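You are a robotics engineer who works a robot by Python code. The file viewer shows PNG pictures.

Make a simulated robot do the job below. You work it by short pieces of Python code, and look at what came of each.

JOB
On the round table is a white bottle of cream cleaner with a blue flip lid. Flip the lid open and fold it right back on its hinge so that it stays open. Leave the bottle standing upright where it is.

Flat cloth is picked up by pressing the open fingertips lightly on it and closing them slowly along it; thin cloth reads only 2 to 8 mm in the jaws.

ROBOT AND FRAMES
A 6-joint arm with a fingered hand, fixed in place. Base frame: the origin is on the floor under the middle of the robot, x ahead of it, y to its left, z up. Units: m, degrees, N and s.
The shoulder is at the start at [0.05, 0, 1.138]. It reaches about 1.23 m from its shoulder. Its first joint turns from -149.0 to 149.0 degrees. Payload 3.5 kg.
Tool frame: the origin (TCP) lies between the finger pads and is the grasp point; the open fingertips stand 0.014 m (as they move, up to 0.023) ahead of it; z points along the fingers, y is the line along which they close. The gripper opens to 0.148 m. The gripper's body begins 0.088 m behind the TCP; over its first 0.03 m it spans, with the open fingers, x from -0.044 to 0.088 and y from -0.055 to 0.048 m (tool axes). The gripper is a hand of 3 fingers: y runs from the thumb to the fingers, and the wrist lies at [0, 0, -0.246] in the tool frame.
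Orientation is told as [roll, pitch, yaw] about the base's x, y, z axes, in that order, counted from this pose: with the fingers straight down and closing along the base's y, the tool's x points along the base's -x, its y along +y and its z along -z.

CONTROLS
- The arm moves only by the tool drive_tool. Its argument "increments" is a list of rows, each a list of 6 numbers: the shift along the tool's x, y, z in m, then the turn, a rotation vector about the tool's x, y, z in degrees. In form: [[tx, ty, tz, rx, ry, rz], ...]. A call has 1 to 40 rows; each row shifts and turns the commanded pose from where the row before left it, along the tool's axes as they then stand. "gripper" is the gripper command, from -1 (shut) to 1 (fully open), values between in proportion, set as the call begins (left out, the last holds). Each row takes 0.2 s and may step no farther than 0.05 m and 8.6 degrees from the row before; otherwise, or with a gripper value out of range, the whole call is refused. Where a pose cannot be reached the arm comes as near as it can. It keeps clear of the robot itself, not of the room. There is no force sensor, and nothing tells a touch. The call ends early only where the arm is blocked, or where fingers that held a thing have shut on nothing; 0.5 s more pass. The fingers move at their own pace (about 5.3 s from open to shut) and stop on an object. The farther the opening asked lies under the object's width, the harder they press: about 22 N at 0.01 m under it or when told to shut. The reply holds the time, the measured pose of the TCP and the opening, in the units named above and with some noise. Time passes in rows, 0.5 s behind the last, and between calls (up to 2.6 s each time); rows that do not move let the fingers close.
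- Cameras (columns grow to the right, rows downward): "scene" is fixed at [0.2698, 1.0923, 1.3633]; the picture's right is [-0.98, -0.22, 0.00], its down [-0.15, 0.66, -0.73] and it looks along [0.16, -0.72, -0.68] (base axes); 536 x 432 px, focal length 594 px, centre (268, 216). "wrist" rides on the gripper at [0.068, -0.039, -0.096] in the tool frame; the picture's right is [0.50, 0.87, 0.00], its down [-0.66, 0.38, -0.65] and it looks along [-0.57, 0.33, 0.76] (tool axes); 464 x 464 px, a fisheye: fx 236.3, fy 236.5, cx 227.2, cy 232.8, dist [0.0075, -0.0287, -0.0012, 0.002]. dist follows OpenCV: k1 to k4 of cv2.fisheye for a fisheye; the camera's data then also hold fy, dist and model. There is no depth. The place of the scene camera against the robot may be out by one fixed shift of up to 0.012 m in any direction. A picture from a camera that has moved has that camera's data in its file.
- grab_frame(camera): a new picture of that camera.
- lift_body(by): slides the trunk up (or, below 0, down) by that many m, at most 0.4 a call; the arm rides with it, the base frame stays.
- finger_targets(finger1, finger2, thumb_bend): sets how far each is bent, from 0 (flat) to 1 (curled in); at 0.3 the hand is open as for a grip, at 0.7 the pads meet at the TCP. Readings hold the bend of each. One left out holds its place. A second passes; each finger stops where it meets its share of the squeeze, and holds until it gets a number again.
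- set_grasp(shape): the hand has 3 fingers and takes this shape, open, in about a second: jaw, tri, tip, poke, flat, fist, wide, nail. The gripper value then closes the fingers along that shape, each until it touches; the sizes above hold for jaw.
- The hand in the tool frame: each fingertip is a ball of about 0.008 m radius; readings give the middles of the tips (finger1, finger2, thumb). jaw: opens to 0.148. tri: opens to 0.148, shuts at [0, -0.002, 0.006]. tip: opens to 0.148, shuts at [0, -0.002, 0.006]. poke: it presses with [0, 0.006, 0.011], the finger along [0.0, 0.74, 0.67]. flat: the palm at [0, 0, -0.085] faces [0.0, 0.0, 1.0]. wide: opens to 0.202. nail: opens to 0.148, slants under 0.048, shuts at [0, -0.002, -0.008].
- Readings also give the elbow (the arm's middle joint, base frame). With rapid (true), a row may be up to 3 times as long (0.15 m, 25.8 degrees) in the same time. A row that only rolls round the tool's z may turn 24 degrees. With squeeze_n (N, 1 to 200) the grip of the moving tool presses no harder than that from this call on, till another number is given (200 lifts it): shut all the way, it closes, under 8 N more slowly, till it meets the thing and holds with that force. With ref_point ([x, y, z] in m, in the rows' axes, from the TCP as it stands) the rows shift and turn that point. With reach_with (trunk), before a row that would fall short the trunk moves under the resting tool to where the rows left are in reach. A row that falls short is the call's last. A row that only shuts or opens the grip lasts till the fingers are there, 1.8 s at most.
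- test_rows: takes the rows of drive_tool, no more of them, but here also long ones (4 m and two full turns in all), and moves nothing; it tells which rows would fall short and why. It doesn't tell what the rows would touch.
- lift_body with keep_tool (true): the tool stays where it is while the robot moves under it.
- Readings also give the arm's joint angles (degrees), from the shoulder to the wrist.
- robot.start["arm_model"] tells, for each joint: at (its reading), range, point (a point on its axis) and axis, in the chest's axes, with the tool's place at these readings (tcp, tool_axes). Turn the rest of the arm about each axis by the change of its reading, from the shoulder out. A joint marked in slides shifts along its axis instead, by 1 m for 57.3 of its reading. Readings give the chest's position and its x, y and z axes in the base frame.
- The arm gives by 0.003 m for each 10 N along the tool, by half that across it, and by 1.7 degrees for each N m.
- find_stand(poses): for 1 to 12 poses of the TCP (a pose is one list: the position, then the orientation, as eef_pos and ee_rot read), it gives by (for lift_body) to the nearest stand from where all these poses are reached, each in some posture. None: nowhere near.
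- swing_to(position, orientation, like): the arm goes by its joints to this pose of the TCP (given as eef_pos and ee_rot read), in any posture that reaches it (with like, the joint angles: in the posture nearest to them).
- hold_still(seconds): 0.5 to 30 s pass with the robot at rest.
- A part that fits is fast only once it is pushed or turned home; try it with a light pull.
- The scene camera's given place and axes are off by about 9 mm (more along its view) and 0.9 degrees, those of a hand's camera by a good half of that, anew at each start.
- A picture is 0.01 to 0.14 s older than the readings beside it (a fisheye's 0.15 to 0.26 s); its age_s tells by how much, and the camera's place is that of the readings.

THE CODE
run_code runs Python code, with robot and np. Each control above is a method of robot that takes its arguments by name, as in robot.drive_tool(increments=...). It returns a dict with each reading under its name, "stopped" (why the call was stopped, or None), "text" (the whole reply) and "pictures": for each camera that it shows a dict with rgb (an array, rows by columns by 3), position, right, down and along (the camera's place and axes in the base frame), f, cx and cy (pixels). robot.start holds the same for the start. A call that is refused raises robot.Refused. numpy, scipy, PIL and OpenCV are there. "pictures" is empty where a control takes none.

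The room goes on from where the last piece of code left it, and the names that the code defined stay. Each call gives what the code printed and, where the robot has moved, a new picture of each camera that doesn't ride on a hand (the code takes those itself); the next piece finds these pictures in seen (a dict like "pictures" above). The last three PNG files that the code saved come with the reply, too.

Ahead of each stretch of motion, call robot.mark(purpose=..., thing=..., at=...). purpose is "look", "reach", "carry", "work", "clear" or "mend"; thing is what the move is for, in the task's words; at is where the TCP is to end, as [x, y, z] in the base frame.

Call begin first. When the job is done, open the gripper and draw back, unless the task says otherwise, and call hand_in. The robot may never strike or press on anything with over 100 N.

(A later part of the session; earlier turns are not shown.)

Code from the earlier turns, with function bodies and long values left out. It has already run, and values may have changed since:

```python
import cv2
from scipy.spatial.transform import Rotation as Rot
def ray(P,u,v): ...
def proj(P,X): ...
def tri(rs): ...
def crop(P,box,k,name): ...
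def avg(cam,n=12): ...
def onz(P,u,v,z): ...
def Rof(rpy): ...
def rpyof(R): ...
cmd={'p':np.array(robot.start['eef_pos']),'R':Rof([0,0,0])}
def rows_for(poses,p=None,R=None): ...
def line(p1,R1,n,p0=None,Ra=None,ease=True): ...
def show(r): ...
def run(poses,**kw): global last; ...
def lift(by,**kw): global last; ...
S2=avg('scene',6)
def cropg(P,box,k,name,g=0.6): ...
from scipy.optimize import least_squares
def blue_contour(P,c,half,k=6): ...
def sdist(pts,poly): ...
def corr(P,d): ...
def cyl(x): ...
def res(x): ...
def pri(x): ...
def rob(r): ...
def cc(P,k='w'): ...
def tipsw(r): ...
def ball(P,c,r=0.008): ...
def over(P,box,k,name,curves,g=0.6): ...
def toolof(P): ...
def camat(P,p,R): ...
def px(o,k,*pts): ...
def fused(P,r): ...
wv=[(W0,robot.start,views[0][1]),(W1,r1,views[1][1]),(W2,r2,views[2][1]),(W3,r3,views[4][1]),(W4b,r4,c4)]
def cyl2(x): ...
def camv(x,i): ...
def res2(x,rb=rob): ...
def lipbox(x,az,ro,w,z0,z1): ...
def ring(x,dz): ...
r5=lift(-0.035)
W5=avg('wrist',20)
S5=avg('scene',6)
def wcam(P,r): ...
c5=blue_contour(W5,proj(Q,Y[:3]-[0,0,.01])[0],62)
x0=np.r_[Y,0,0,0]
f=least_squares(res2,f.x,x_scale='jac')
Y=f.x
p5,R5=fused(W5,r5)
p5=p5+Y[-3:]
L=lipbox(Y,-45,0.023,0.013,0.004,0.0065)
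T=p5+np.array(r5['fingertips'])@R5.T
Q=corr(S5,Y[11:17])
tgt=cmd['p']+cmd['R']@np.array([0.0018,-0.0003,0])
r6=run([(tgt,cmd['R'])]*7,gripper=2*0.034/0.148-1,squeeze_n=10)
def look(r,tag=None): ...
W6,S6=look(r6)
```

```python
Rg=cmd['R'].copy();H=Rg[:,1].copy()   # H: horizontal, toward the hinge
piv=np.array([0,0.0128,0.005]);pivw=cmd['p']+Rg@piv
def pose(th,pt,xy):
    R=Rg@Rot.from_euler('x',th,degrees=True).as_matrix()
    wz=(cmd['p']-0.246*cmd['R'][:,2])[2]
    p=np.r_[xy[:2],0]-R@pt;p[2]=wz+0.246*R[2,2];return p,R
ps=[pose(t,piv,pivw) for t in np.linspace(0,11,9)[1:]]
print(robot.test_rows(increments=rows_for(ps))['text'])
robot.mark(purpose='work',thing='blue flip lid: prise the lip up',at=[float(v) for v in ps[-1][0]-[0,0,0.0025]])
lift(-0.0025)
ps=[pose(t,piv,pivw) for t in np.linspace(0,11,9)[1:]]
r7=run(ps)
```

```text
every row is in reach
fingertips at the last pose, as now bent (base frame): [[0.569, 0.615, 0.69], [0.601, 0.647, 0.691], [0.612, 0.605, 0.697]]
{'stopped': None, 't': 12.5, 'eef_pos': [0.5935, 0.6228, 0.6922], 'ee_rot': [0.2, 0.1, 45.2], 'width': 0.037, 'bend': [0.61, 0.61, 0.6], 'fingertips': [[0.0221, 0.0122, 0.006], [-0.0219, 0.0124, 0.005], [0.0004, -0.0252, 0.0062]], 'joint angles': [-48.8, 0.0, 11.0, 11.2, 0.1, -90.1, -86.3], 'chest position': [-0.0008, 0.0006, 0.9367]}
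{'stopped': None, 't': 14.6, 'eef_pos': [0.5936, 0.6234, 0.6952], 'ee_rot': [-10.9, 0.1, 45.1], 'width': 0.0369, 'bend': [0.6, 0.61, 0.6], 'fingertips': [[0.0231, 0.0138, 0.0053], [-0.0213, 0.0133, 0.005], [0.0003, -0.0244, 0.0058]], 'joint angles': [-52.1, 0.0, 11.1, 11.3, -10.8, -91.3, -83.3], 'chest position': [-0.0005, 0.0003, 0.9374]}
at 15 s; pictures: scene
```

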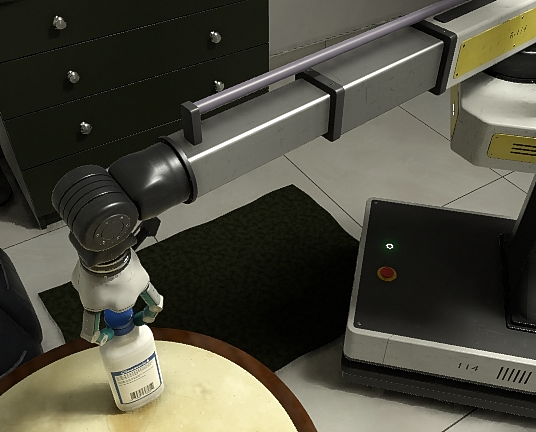

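```python
W7,S7=look(r7);cropg(W7,(145,165,305,295),7,'b.png')
```

```text
at 15 s; pictures: a.png, c.png, b.png
```

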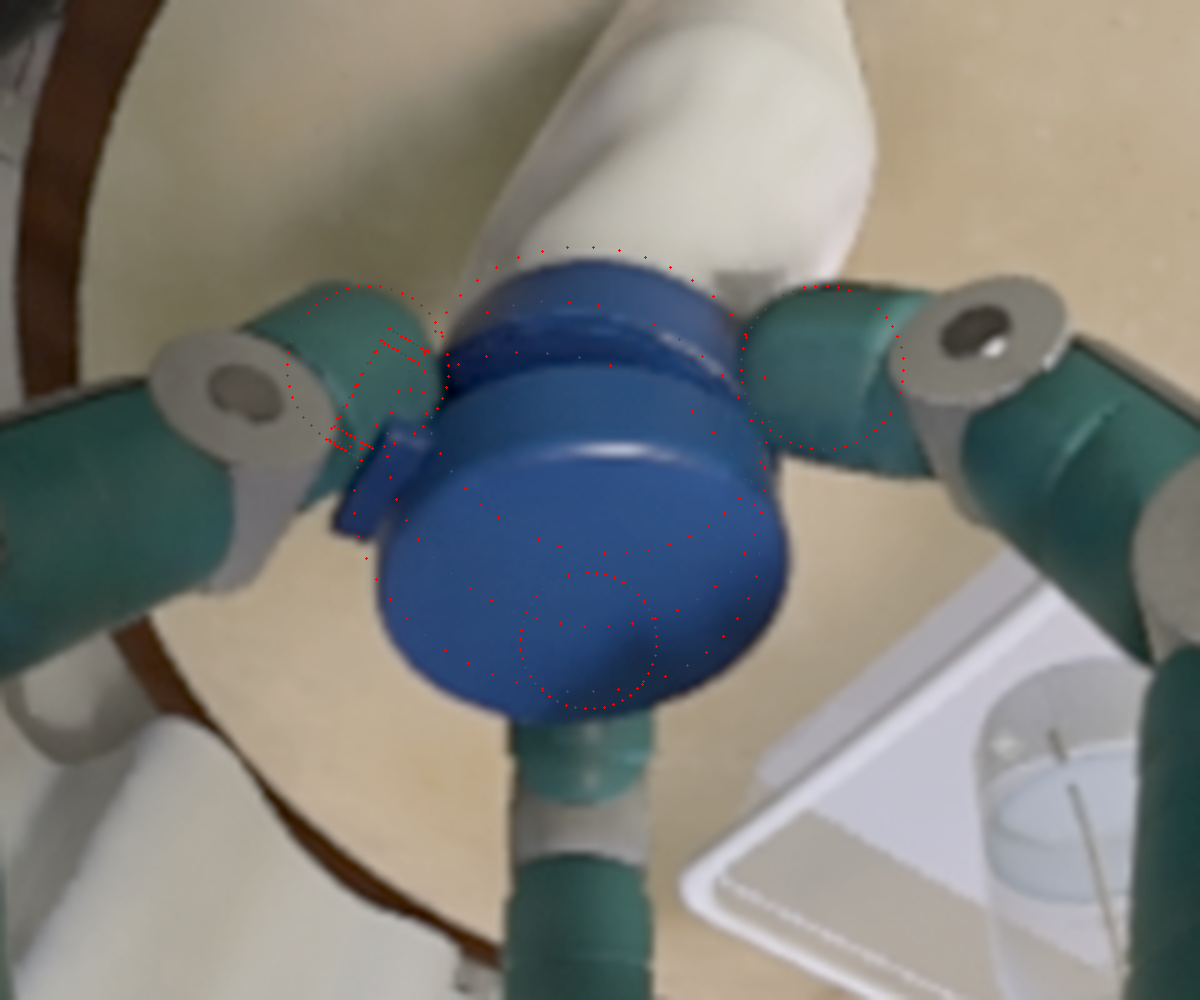

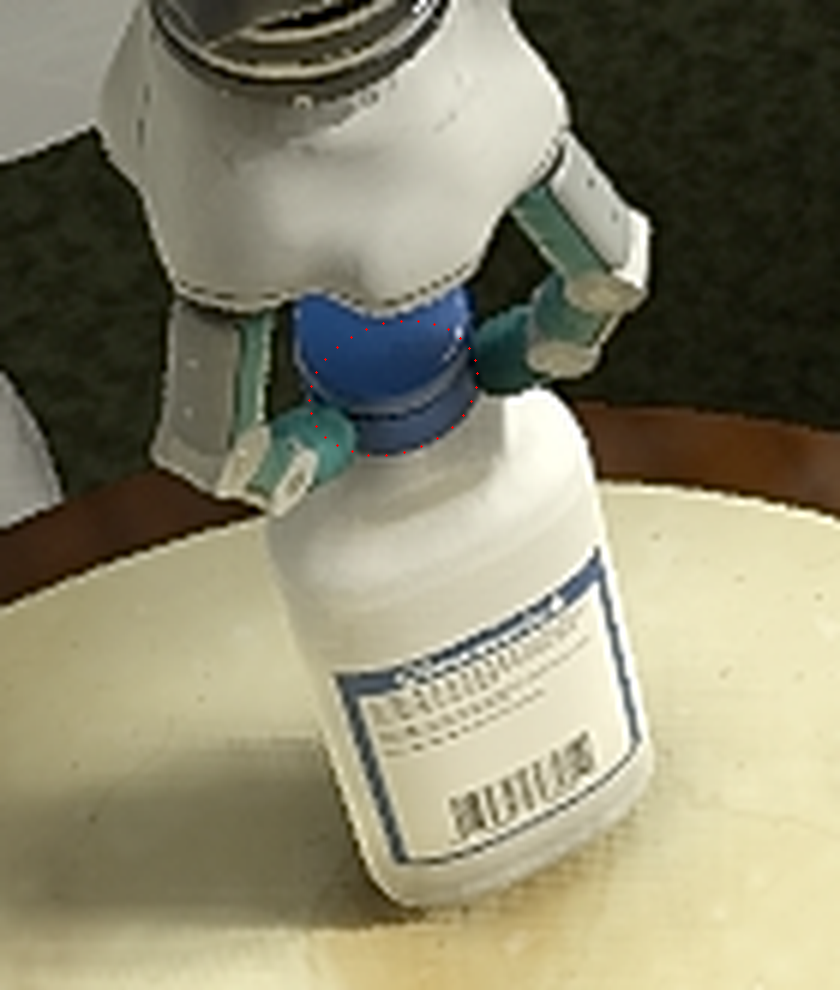

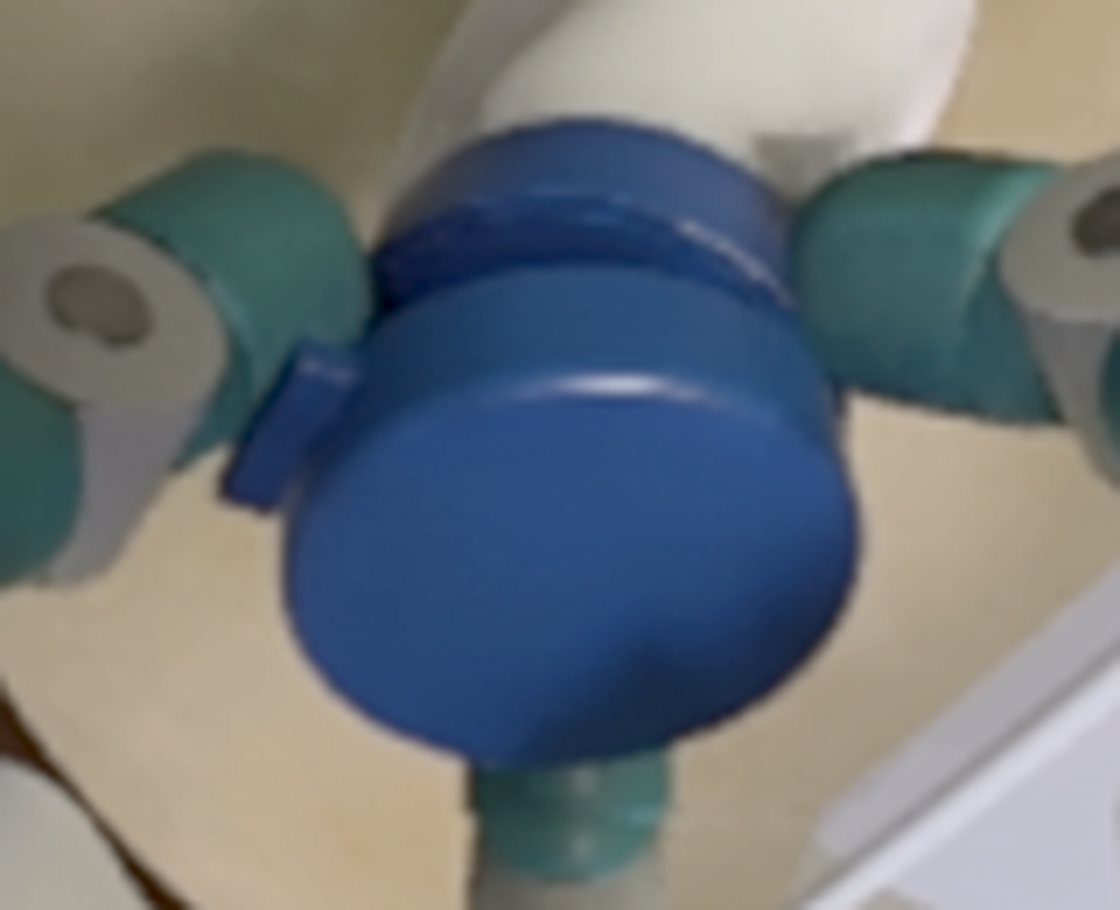

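```python
Hh=np.array([-np.sqrt(.5),np.sqrt(.5),0]);Z=np.array([0,0,1.]);hinge=Y[:3]+Hh*Y[3]-Z*0.0105;hax=np.cross(Z,Hh)
def lidpts(al,hg=None):
    hg=hinge if hg is None else hg
    P=np.vstack([ring(Y,0.0007),ring(Y,0.0105),lipbox(Y,-45,0.023,0.013,0.004,0.0065)])
    return Rot.from_rotvec(hax*np.radians(al)).apply(P-hg)+hg
print(lidpts(90).mean(0))
Q=wcam(W7,r7);over(W7,(145,165,305,295),7,'b.png',[proj(Q,lidpts(16)),proj(Q,ring(Y,0.0105))])
print('spray head',tri([ray(camv(Y,4),333,331),ray(camv(Y,2),428,214),ray(camv(Y,0),213,300)]))
print('nozzle',tri([ray(camv(Y,4),298,346),ray(camv(Y,0),203,315)]))
from scipy.optimize import brentq
from scipy.interpolate import PchipInterpolator
thb=np.array([0,-0.0245,0.006])
def polar(P): d=P-hinge;return np.hypot(d@Hh,d[2]),np.degrees(np.arctan2(d[2],-d@Hh)),d@hax
print(polar(cmd['p']+cmd['R']@thb),polar(tipsw(r7)[2]),cmd['p'],fused(W7,r7)[0])
def arcpose(rho,phi):
    P=hinge+rho*(-Hh*np.cos(np.radians(phi))+Z*np.sin(np.radians(phi)))
    def g(t):
        p,R=pose(t,thb,P);return (p+R@thb)[2]-P[2]
    t=brentq(g,-5,50);return pose(t,thb,P)
path=[(0.0445,7),(0.044,12),(0.042,18),(0.0395,25),(0.0375,33),(0.036,42),(0.0355,51),(0.035,60)]
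path2=[(0.034,a) for a in range(70,151,10)]
ps=[arcpose(*a) for a in path+path2];print([round(rpyof(R)[0],1) for p,R in ps])
print(robot.test_rows(increments=rows_for(ps))['text'])
```

```text
[0.57742283 0.63898761 0.71723052]
spray head (array([0.5024485 , 0.87202497, 0.68977094]), [np.float64(0.00345543474314905), np.float64(0.003831486630386635), np.float64(0.000788056913321688)])
nozzle (array([0.5591346 , 0.87412013, 0.70029624]), [np.float64(0.0010741409091988342), np.float64(0.0010741409091987516)])
(np.float64(0.04235034042614672), np.float64(0.928460125167731), np.float64(-3.1089409892553574e-05)) (np.float64(0.04256461126349123), np.float64(2.289725343384513), np.float64(-0.00015872121154366498)) [0.59309844 0.62335598 0.69431971] [0.59370002 0.62354114 0.69459105]
[np.float64(-14.4), np.float64(-16.8), np.float64(-18.9), np.float64(-20.9), np.float64(-22.7), np.float64(-24.4), np.float64(-26.0), np.float64(-27.1), np.float64(-27.8), np.float64(-28.4), np.float64(-28.7), np.float64(-28.4), np.float64(-27.8), np.float64(-26.8), np.float64(-25.3), np.float64(-23.4), np.float64(-21.1)]
every row is in reach
fingertips at the last pose, as now bent (base frame): [[0.519, 0.665, 0.697], [0.551, 0.697, 0.698], [0.561, 0.656, 0.712]]
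at 15 s; pictures: scene, b.png
```

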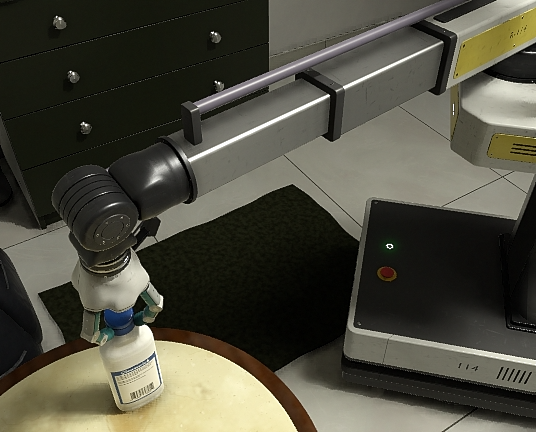

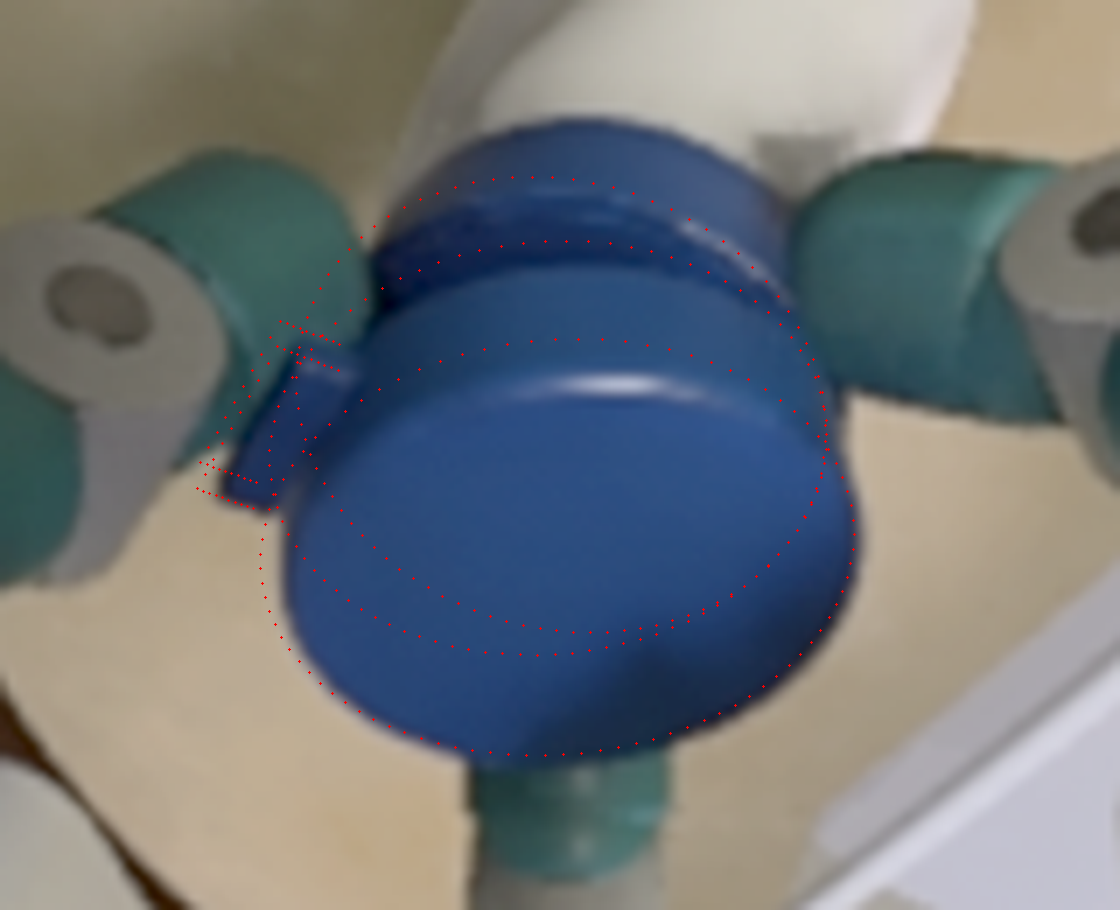

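```python
path=[(0.0435,7),(0.043,12),(0.041,18),(0.0385,25),(0.0365,33),(0.035,42),(0.0345,51),(0.034,60)]
ps=[arcpose(*a) for a in path]
robot.mark(purpose='work',thing='blue flip lid: swing it up on its hinge',at=[float(v) for v in ps[-1][0]])
r=robot.finger_targets(finger1=0.45,finger2=0.45);show(r)
tt=np.array(r['fingertips'][2])
if np.linalg.norm(tt-thb)<0.004 and r['bend'][0]<0.54:
    thb=np.array([0,tt[1],tt[2]]);ps=[arcpose(*a) for a in path]
    r8=run(ps)
else: r8=r
```

```text
{'stopped': None, 't': 15.9, 'eef_pos': [0.5943, 0.6243, 0.6944], 'ee_rot': [-11.0, 0.0, 45.3], 'width': 0.0475, 'bend': [0.49, 0.5, 0.6], 'fingertips': [[0.0388, 0.0233, 0.0069], [-0.0391, 0.0228, 0.0068], [0.0003, -0.0244, 0.0055]], 'joint angles': [-52.1, 0.0, 11.1, 11.3, -10.9, -91.3, -83.2], 'chest position': [-0.0008, -0.0, 0.9374]}
{'stopped': None, 't': 17.9, 'eef_pos': [0.5753, 0.641, 0.7165], 'ee_rot': [-26.4, 0.1, 45.0], 'width': 0.0549, 'bend': [0.45, 0.46, 0.6], 'fingertips': [[0.0466, 0.0271, 0.0059], [-0.0464, 0.0269, 0.0065], [0.0003, -0.0244, 0.0055]], 'joint angles': [-58.0, 0.0, 11.5, 11.8, -25.8, -95.8, -78.4], 'chest position': [-0.0008, 0.0001, 0.9372]}
at 18 s; pictures: scene
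```

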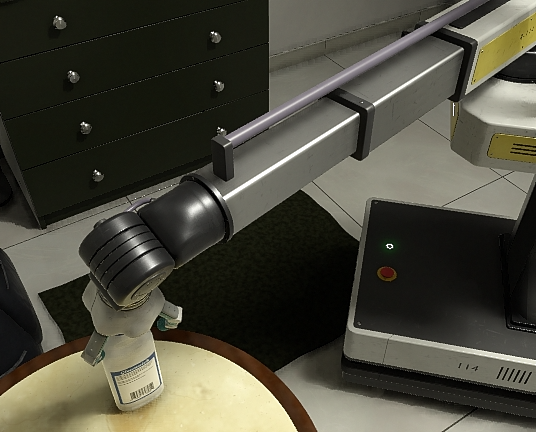

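```python
W8,S8=look(r8);Q=wcam(W8,r8);print(polar(tipsw(r8)[2]));over(W8,(105,125,305,295),6,'b.png',[proj(Q,lidpts(75)),proj(Q,ring(Y,0.0105))])
```

```text
(np.float64(0.034189034995819566), np.float64(61.35550505794628), np.float64(0.00036776141453726273))
at 18 s; pictures: a.png, c.png, b.png
```

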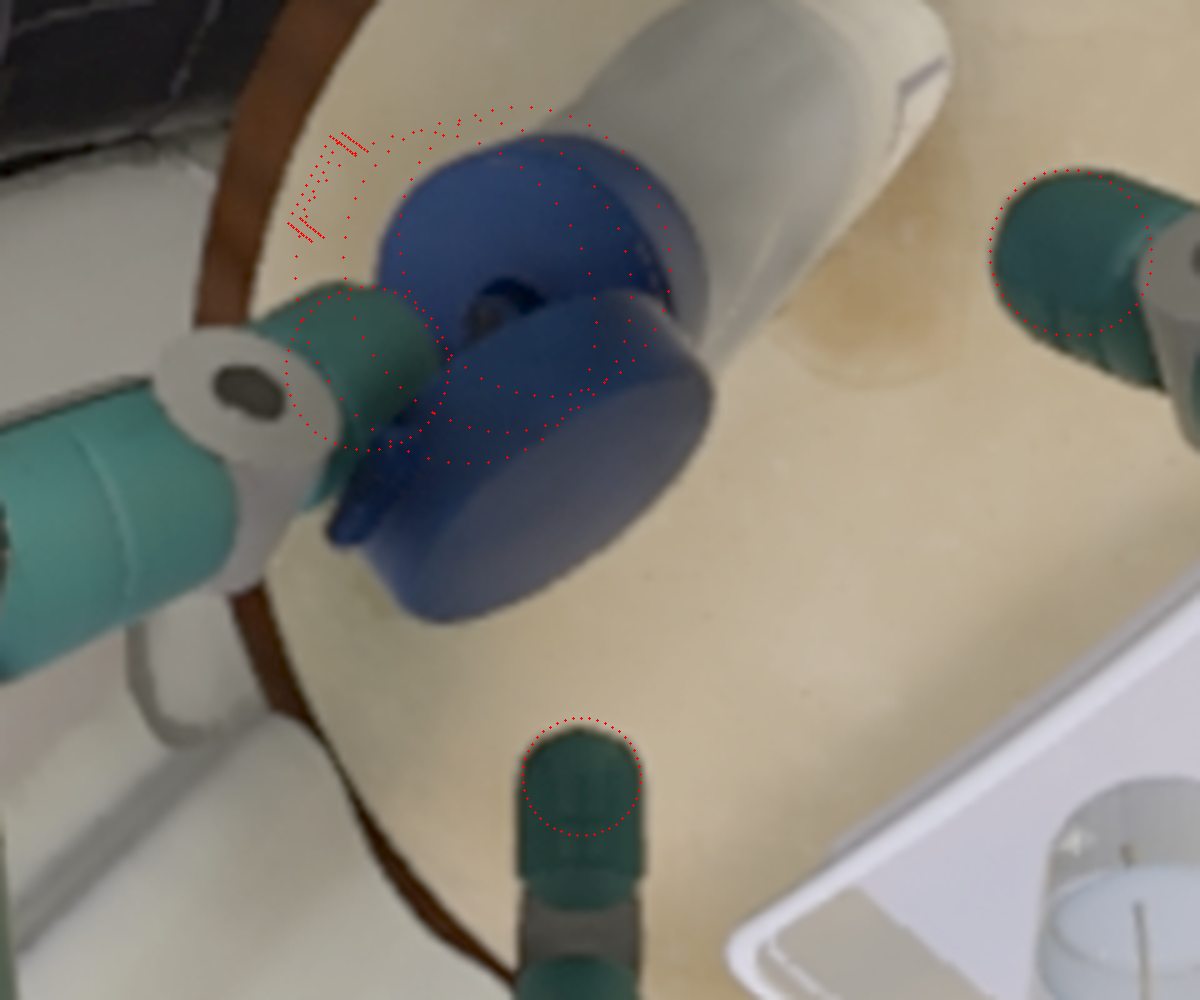

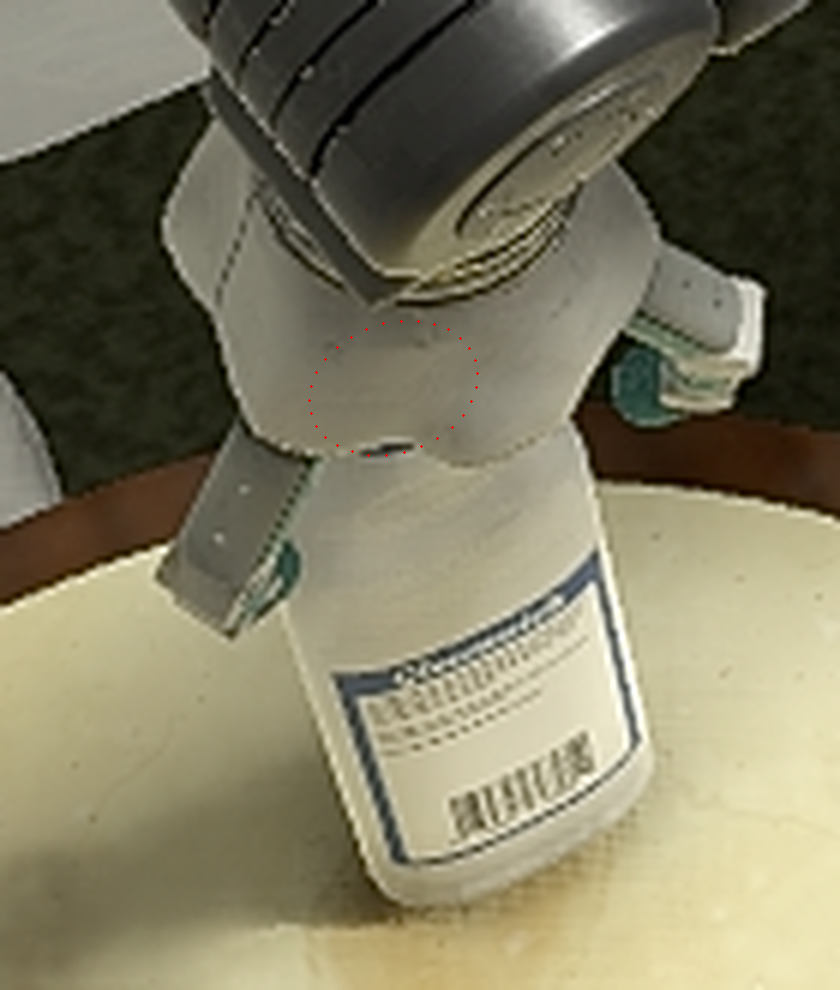

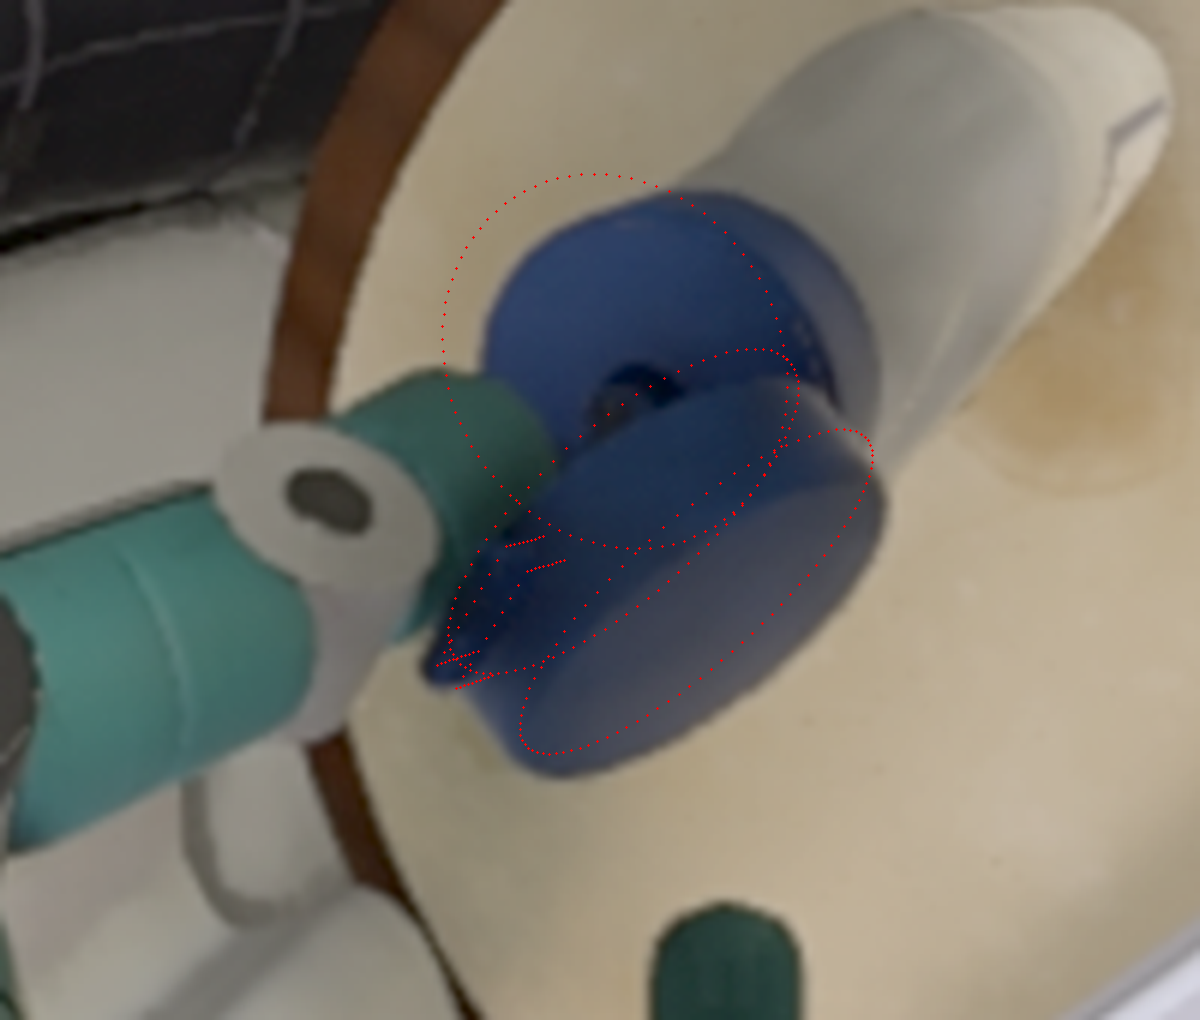

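```python
def collar(off): return np.vstack([ring(Y,0.011),ring(Y,Y[4])])+off
def fitlid(W,r,al0,off0=(0.004,0,0),half=95):
    Q=wcam(W,r);c0=proj(Q,hinge)[0];c=blue_contour(W,c0,half)
    def parts(x):
        off=x[0]*Hh+x[1]*hax+x[2]*Z;Lp=lidpts(x[3]*1000,hinge+x[4]*Hh)+off
        return [proj(Q,collar(off)),proj(Q,Lp[:180]),proj(Q,Lp[180:])]
    def rs(x):
        d=np.min([sdist(c,p) for p in parts(x)],0);return np.r_[d/.5,x[2]/.0003,x[4]/.0005]
    x=np.r_[off0,al0/1000,0]
    x=least_squares(rs,x,loss='soft_l1',x_scale=.001).x;x=least_squares(rs,x,loss='cauchy',x_scale=.001).x
    print('off',x[:3].round(4),'angle',round(x[3]*1000,1),'hinge out',round(x[4],4),'med',np.median(np.abs(rs(x)))*.5)
    b=c0.astype(int);over(W,(b[0]-half,b[1]-half,b[0]+half,b[1]+half),5,'b.png',parts(x));return x
x8=fitlid(W8,r8,68)
def labelshift(Sa,Sb):
    a=cv2.cvtColor(Sa['rgb'],cv2.COLOR_RGB2GRAY).astype(np.float32);b=cv2.cvtColor(Sb['rgb'],cv2.COLOR_RGB2GRAY).astype(np.float32);o=[]
    for x0,y0,x1,y1 in((115,358,152,380),(120,380,160,404)):
        M=np.array([[1,0,x0],[0,1,y0]],np.float32)
        try:cc_,M=cv2.findTransformECC(a[y0:y1,x0:x1],b,M,cv2.MOTION_TRANSLATION);o.append((M[:,2]-[x0,y0]).round(2).tolist()+[round(cc_,2)])
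        except Exception as e:o.append(None)
    return o
for s_ in(S6,S7,S8):print(labelshift(S2,s_))
```

```text
off [ 0.002  -0.0042 -0.    ] angle 84.6 hinge out -0.0096 med 4.038170306526979
[[0.12, 0.06, 0.99], [0.07, -0.02, 0.98]]
[[0.33, -0.15, 0.99], [0.08, -0.2, 0.97]]
[[-0.49, -0.19, 0.93], [-0.05, -0.2, 0.97]]
at 18 s; pictures: b.png
```

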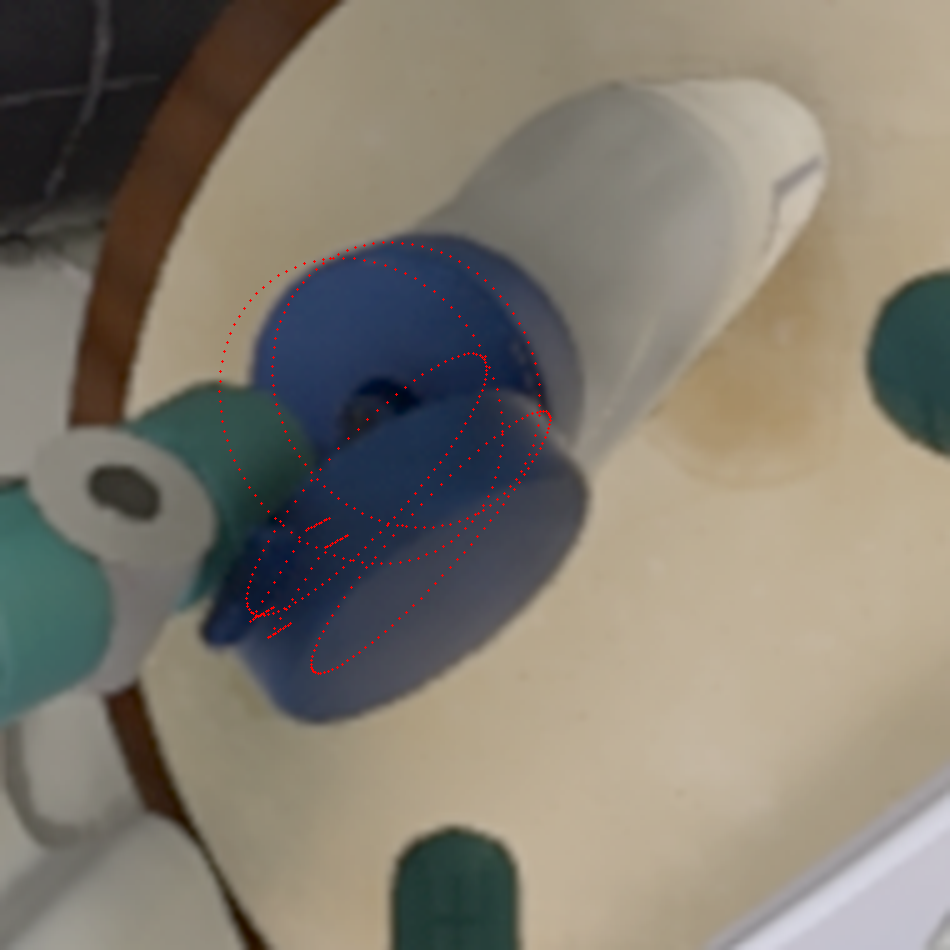

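```python
def fitlid(W,r,c,al0,off0=(0.004,0,0),half=95,hs=.001):
    Q=wcam(W,r);c0=proj(Q,hinge)[0]
    def parts(x):
        off=x[0]*Hh+x[1]*hax+x[2]*Z;Lp=lidpts(x[3]*1000,hinge+x[4]*Hh)+off
        return [proj(Q,collar(off)),proj(Q,Lp[:180]),proj(Q,Lp[180:])]
    def rs(x):
        d=np.min([sdist(c,p) for p in parts(x)],0);return np.r_[d/.5,x[2]/.001,x[4]/hs]
    x=np.r_[off0,al0/1000,0]
    x=least_squares(rs,x,loss='soft_l1',x_scale=.001).x
    print('off',x[:3].round(4),'angle',round(x[3]*1000,1),'hinge out',round(x[4],4),'med',np.median(np.abs(rs(x)))*.5)
    b=c0.astype(int);over(W,(b[0]-half,b[1]-half,b[0]+half,b[1]+half),5,'b.png',parts(x));return x
c8=px((105,125),6,(483,350),(500,280),(560,228),(640,198),(720,192),(800,232),(860,300),(880,380),(868,440),(886,510),(865,580),(800,655),(700,730),(580,776),(510,760),(470,705),(422,668),(440,686))
x8=fitlid(W8,r8,c8,68)
print(fused(W8,r8)[0],rpyof(fused(W8,r8)[1]),cmd['p'],rpyof(cmd['R']))
```

```text
off [0.006  0.0006 0.0035] angle 65.3 hinge out -0.0002 med 0.47481791373039783
[0.57485962 0.6407955  0.71627727] [-26.2929275    0.14280215  45.0487817 ] [0.57580233 0.64060812 0.71585269] [-26.6076109   0.         45.       ]
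at 18 s; pictures: b.png
```

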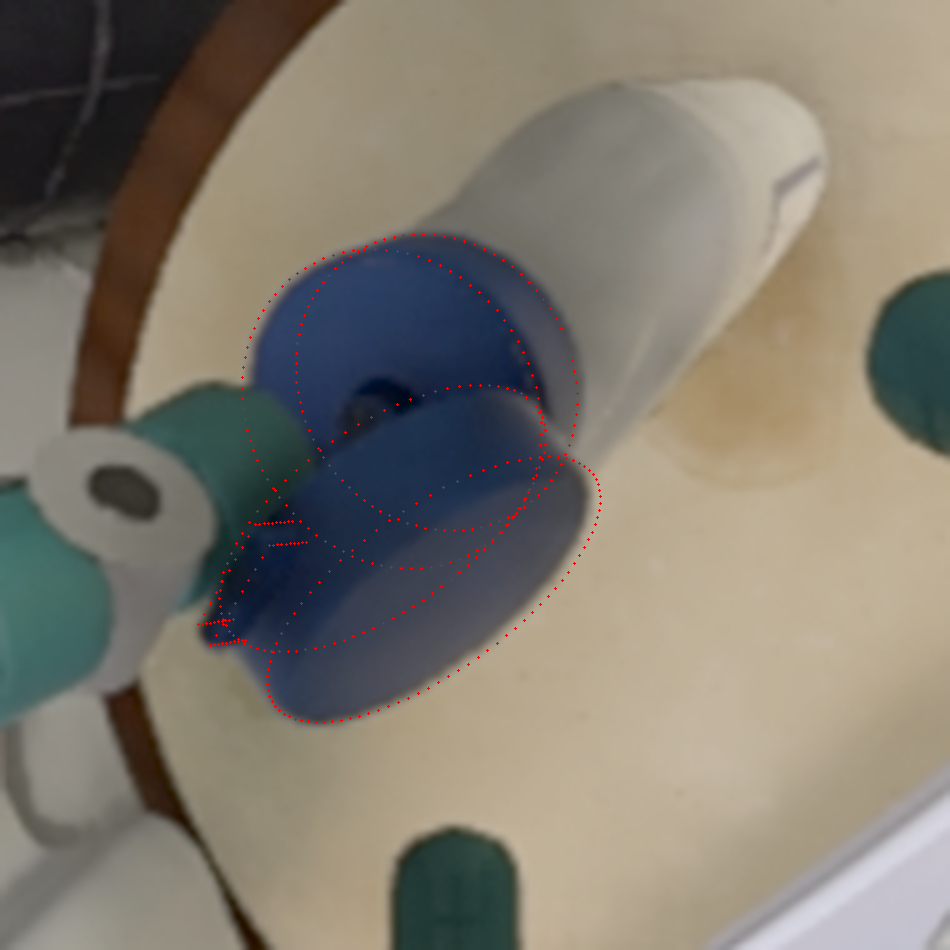

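```python
hoff=0.0055*Hh+0.002*Z
def arcpose(rho,phi):
    P=hinge+hoff+rho*(-Hh*np.cos(np.radians(phi))+Z*np.sin(np.radians(phi)))
    def g(t):
        p,R=pose(t,thb,P);return (p+R@thb)[2]-P[2]
    t=brentq(g,-5,50);return pose(t,thb,P)
ps=[arcpose(*a) for a in [(0.034,60),(0.033,70),(0.032,80),(0.0315,90),(0.031,100),(0.031,110),(0.031,120),(0.031,130)]]
robot.mark(purpose='work',thing='blue flip lid: fold it back on its hinge',at=[float(v) for v in ps[-1][0]])
r9=run(ps)
```

```text
{'stopped': None, 't': 19.8, 'eef_pos': [0.5455, 0.6708, 0.7141], 'ee_rot': [-25.0, 0.0, 45.1], 'width': 0.0549, 'bend': [0.45, 0.46, 0.6], 'fingertips': [[0.0466, 0.0271, 0.0059], [-0.0464, 0.0269, 0.0065], [0.0003, -0.0244, 0.0055]], 'joint angles': [-60.4, 0.0, 11.8, 12.1, -24.3, -96.4, -76.1], 'chest position': [0.0003, 0.0009, 0.936]}
at 20 s; pictures: scene
```

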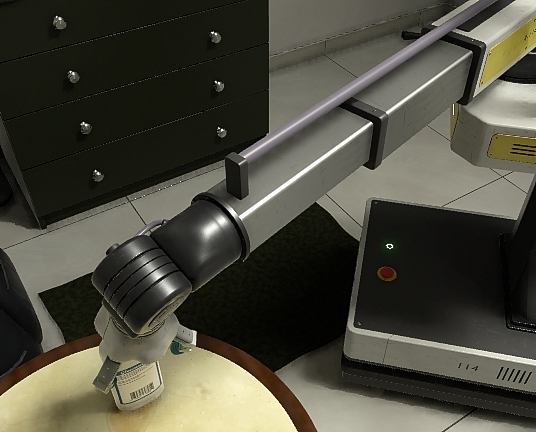

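```python
W9,S9=look(r9);print(labelshift(S2,S9));cropg(W9,(80,80,300,280),5,'b.png')
```

```text
[[0.05, -0.0, 0.71], [-0.12, -0.19, 0.97]]
at 20 s; pictures: a.png, c.png, b.png
```

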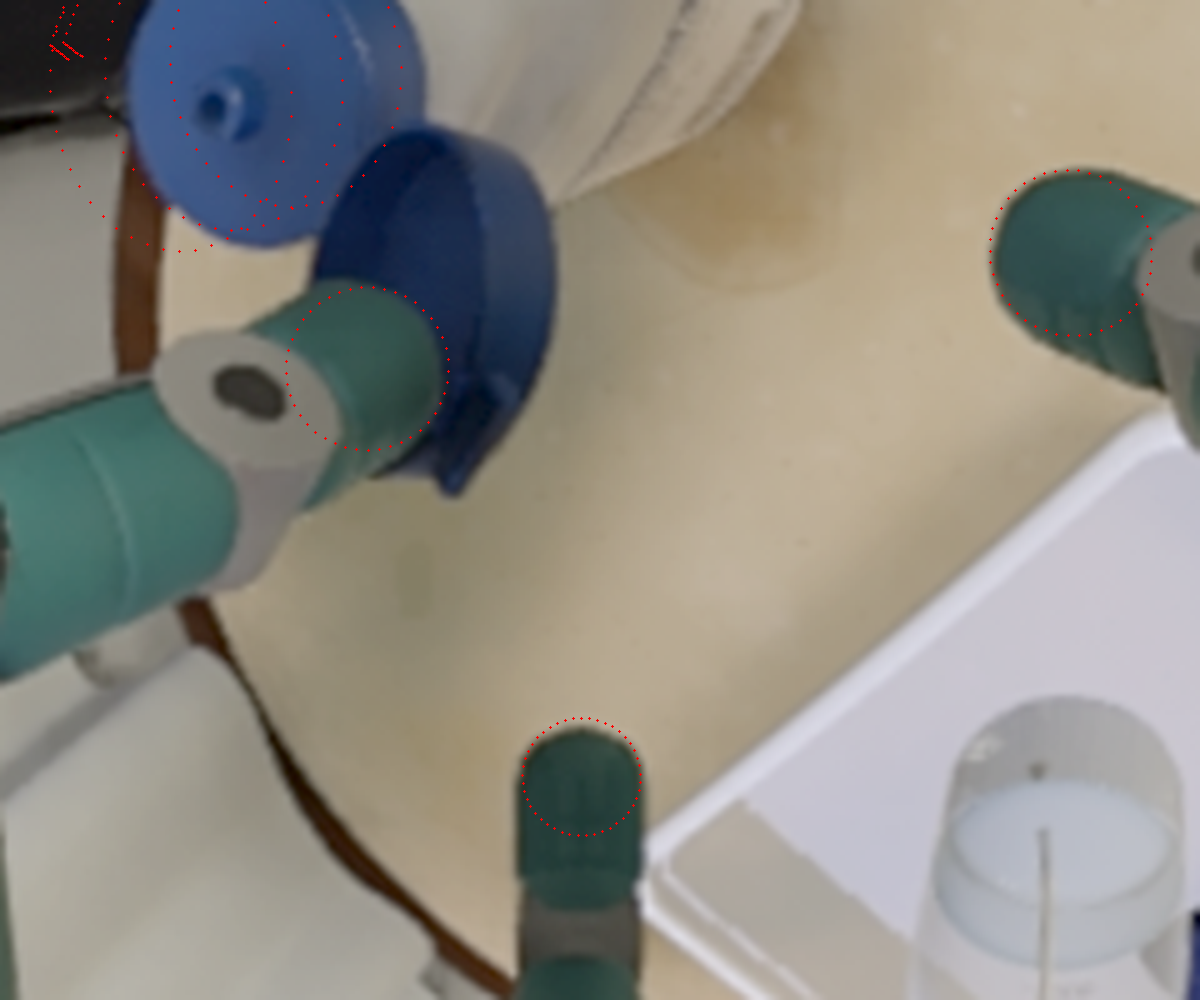

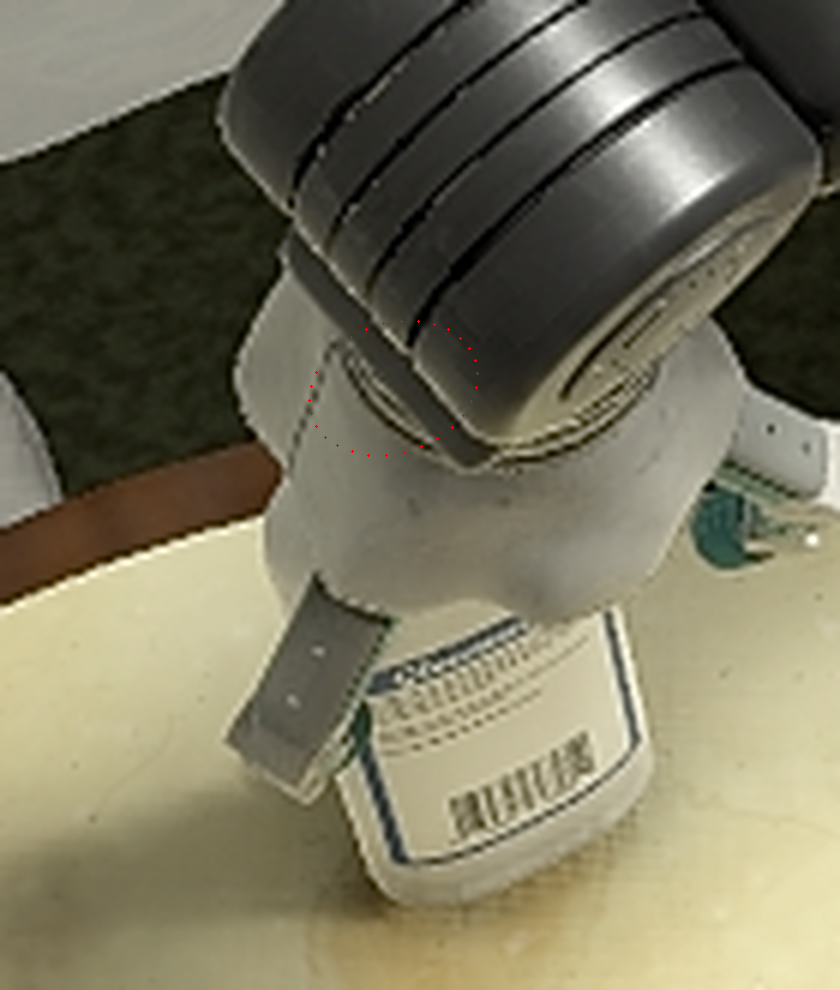

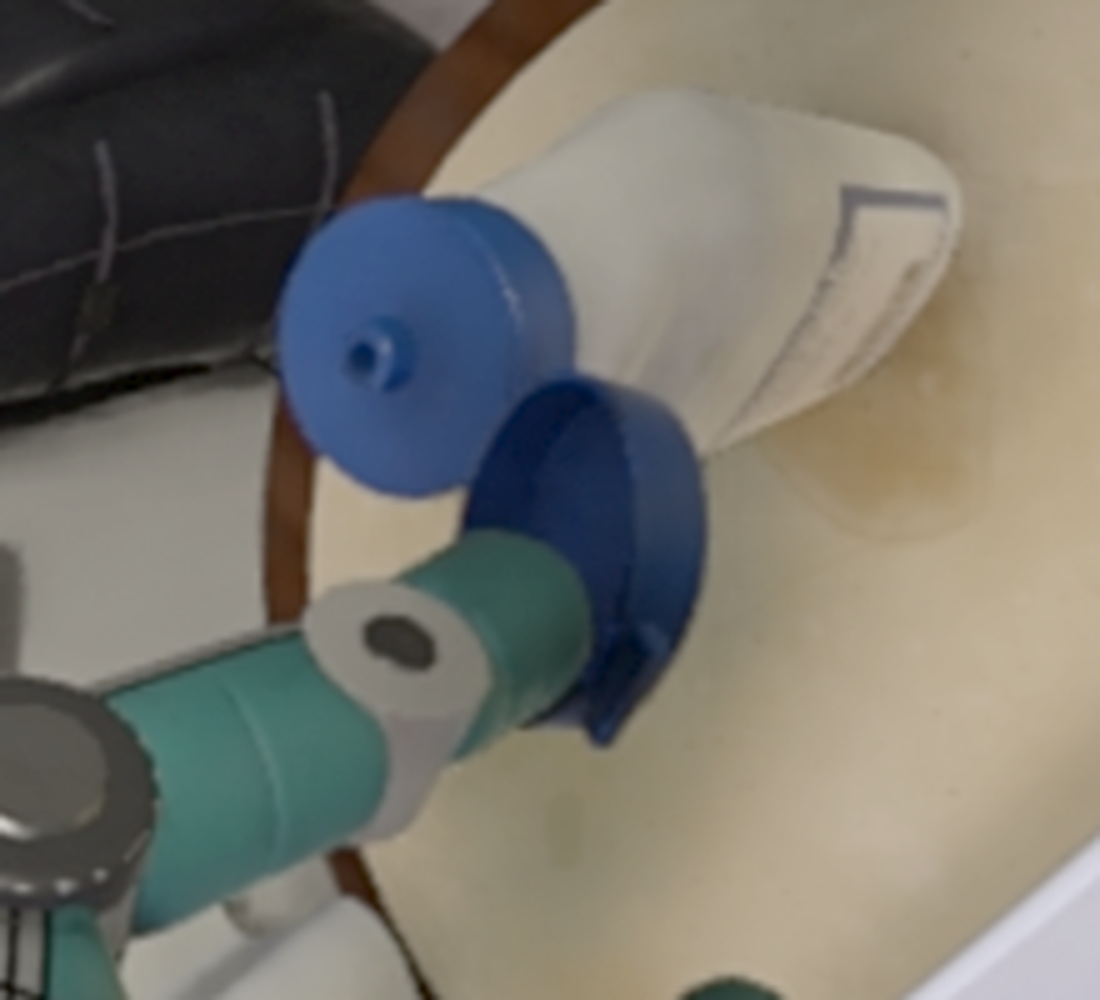

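```python
c9=px((80,80),5,(278,340),(292,270),(340,212),(400,196),(470,198),(530,228),(568,285),(577,340),(300,425),(350,478),(415,497),(630,388),(680,425),(705,490),(702,560),(680,625),(603,746))
x9=fitlid(W9,r9,c9,145)
d=tipsw(r9)[2]-hinge-(x9[0]*Hh+x9[2]*Z);print(np.hypot(d@Hh,d[2]),np.degrees(np.arctan2(d[2],-d@Hh)))
```

```text
off [ 0.0041 -0.0002 -0.0003] angle 132.5 hinge out 0.0013 med 0.2369825478042742
0.0347533350589757 128.27338120571812
at 20 s; pictures: b.png
```

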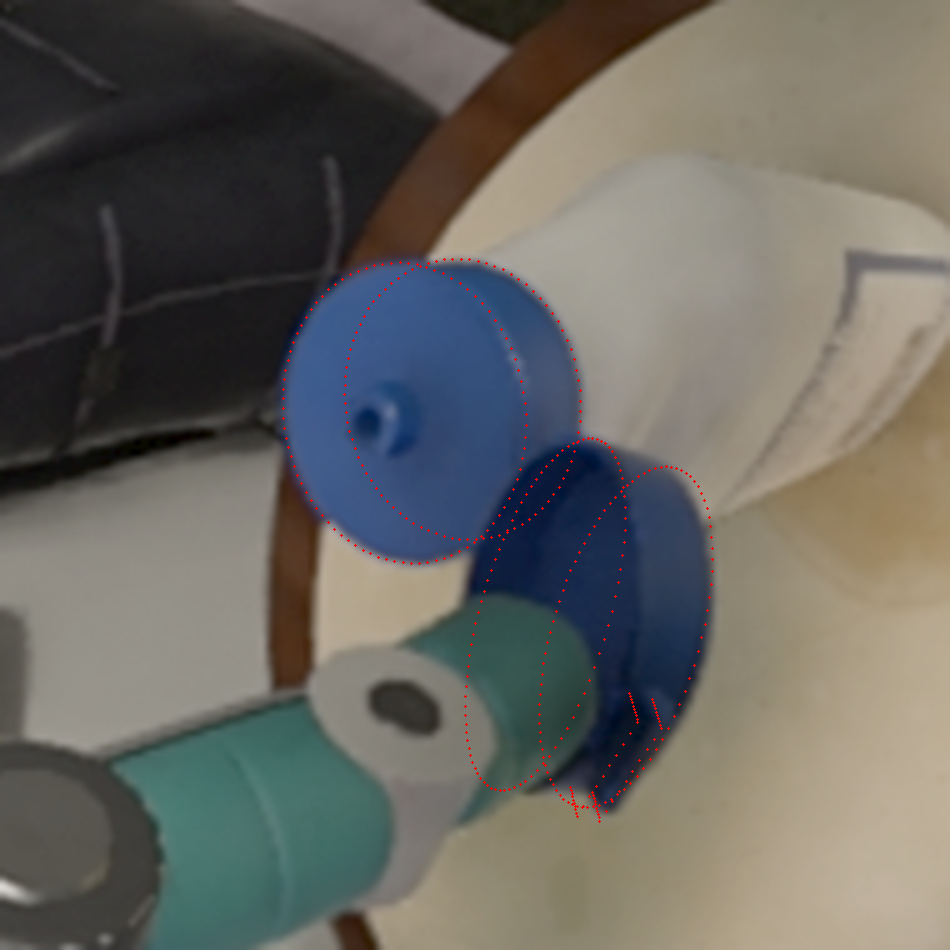

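```python
hoff=0.005*Hh+0.0005*Z
ps=[arcpose(*a) for a in [(0.032,137),(0.0315,143),(0.031,148),(0.031,152)]]
robot.mark(purpose='work',thing='blue flip lid: fold it right back',at=[float(v) for v in ps[-1][0]])
r10=run(ps)
```

```text
{'stopped': None, 't': 21.0, 'eef_pos': [0.5401, 0.6752, 0.7049], 'ee_rot': [-20.0, -0.1, 45.1], 'width': 0.0546, 'bend': [0.45, 0.45, 0.6], 'fingertips': [[0.0466, 0.0271, 0.0059], [-0.0471, 0.0272, 0.0062], [0.0003, -0.0234, 0.0051]], 'joint angles': [-59.6, 0.0, 11.7, 11.9, -19.4, -94.8, -76.3], 'chest position': [0.0001, 0.0005, 0.936]}
at 21 s; pictures: scene
```

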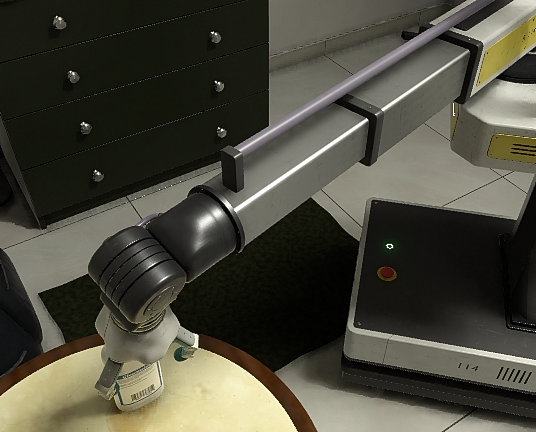

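```python
W10,S10=look(r10);print(labelshift(S2,S10));cropg(W10,(80,80,300,280),5,'b.png')
```

```text
[[3.01, 3.53, 0.71], [0.57, 1.43, 0.93]]
at 21 s; pictures: a.png, c.png, b.png
```

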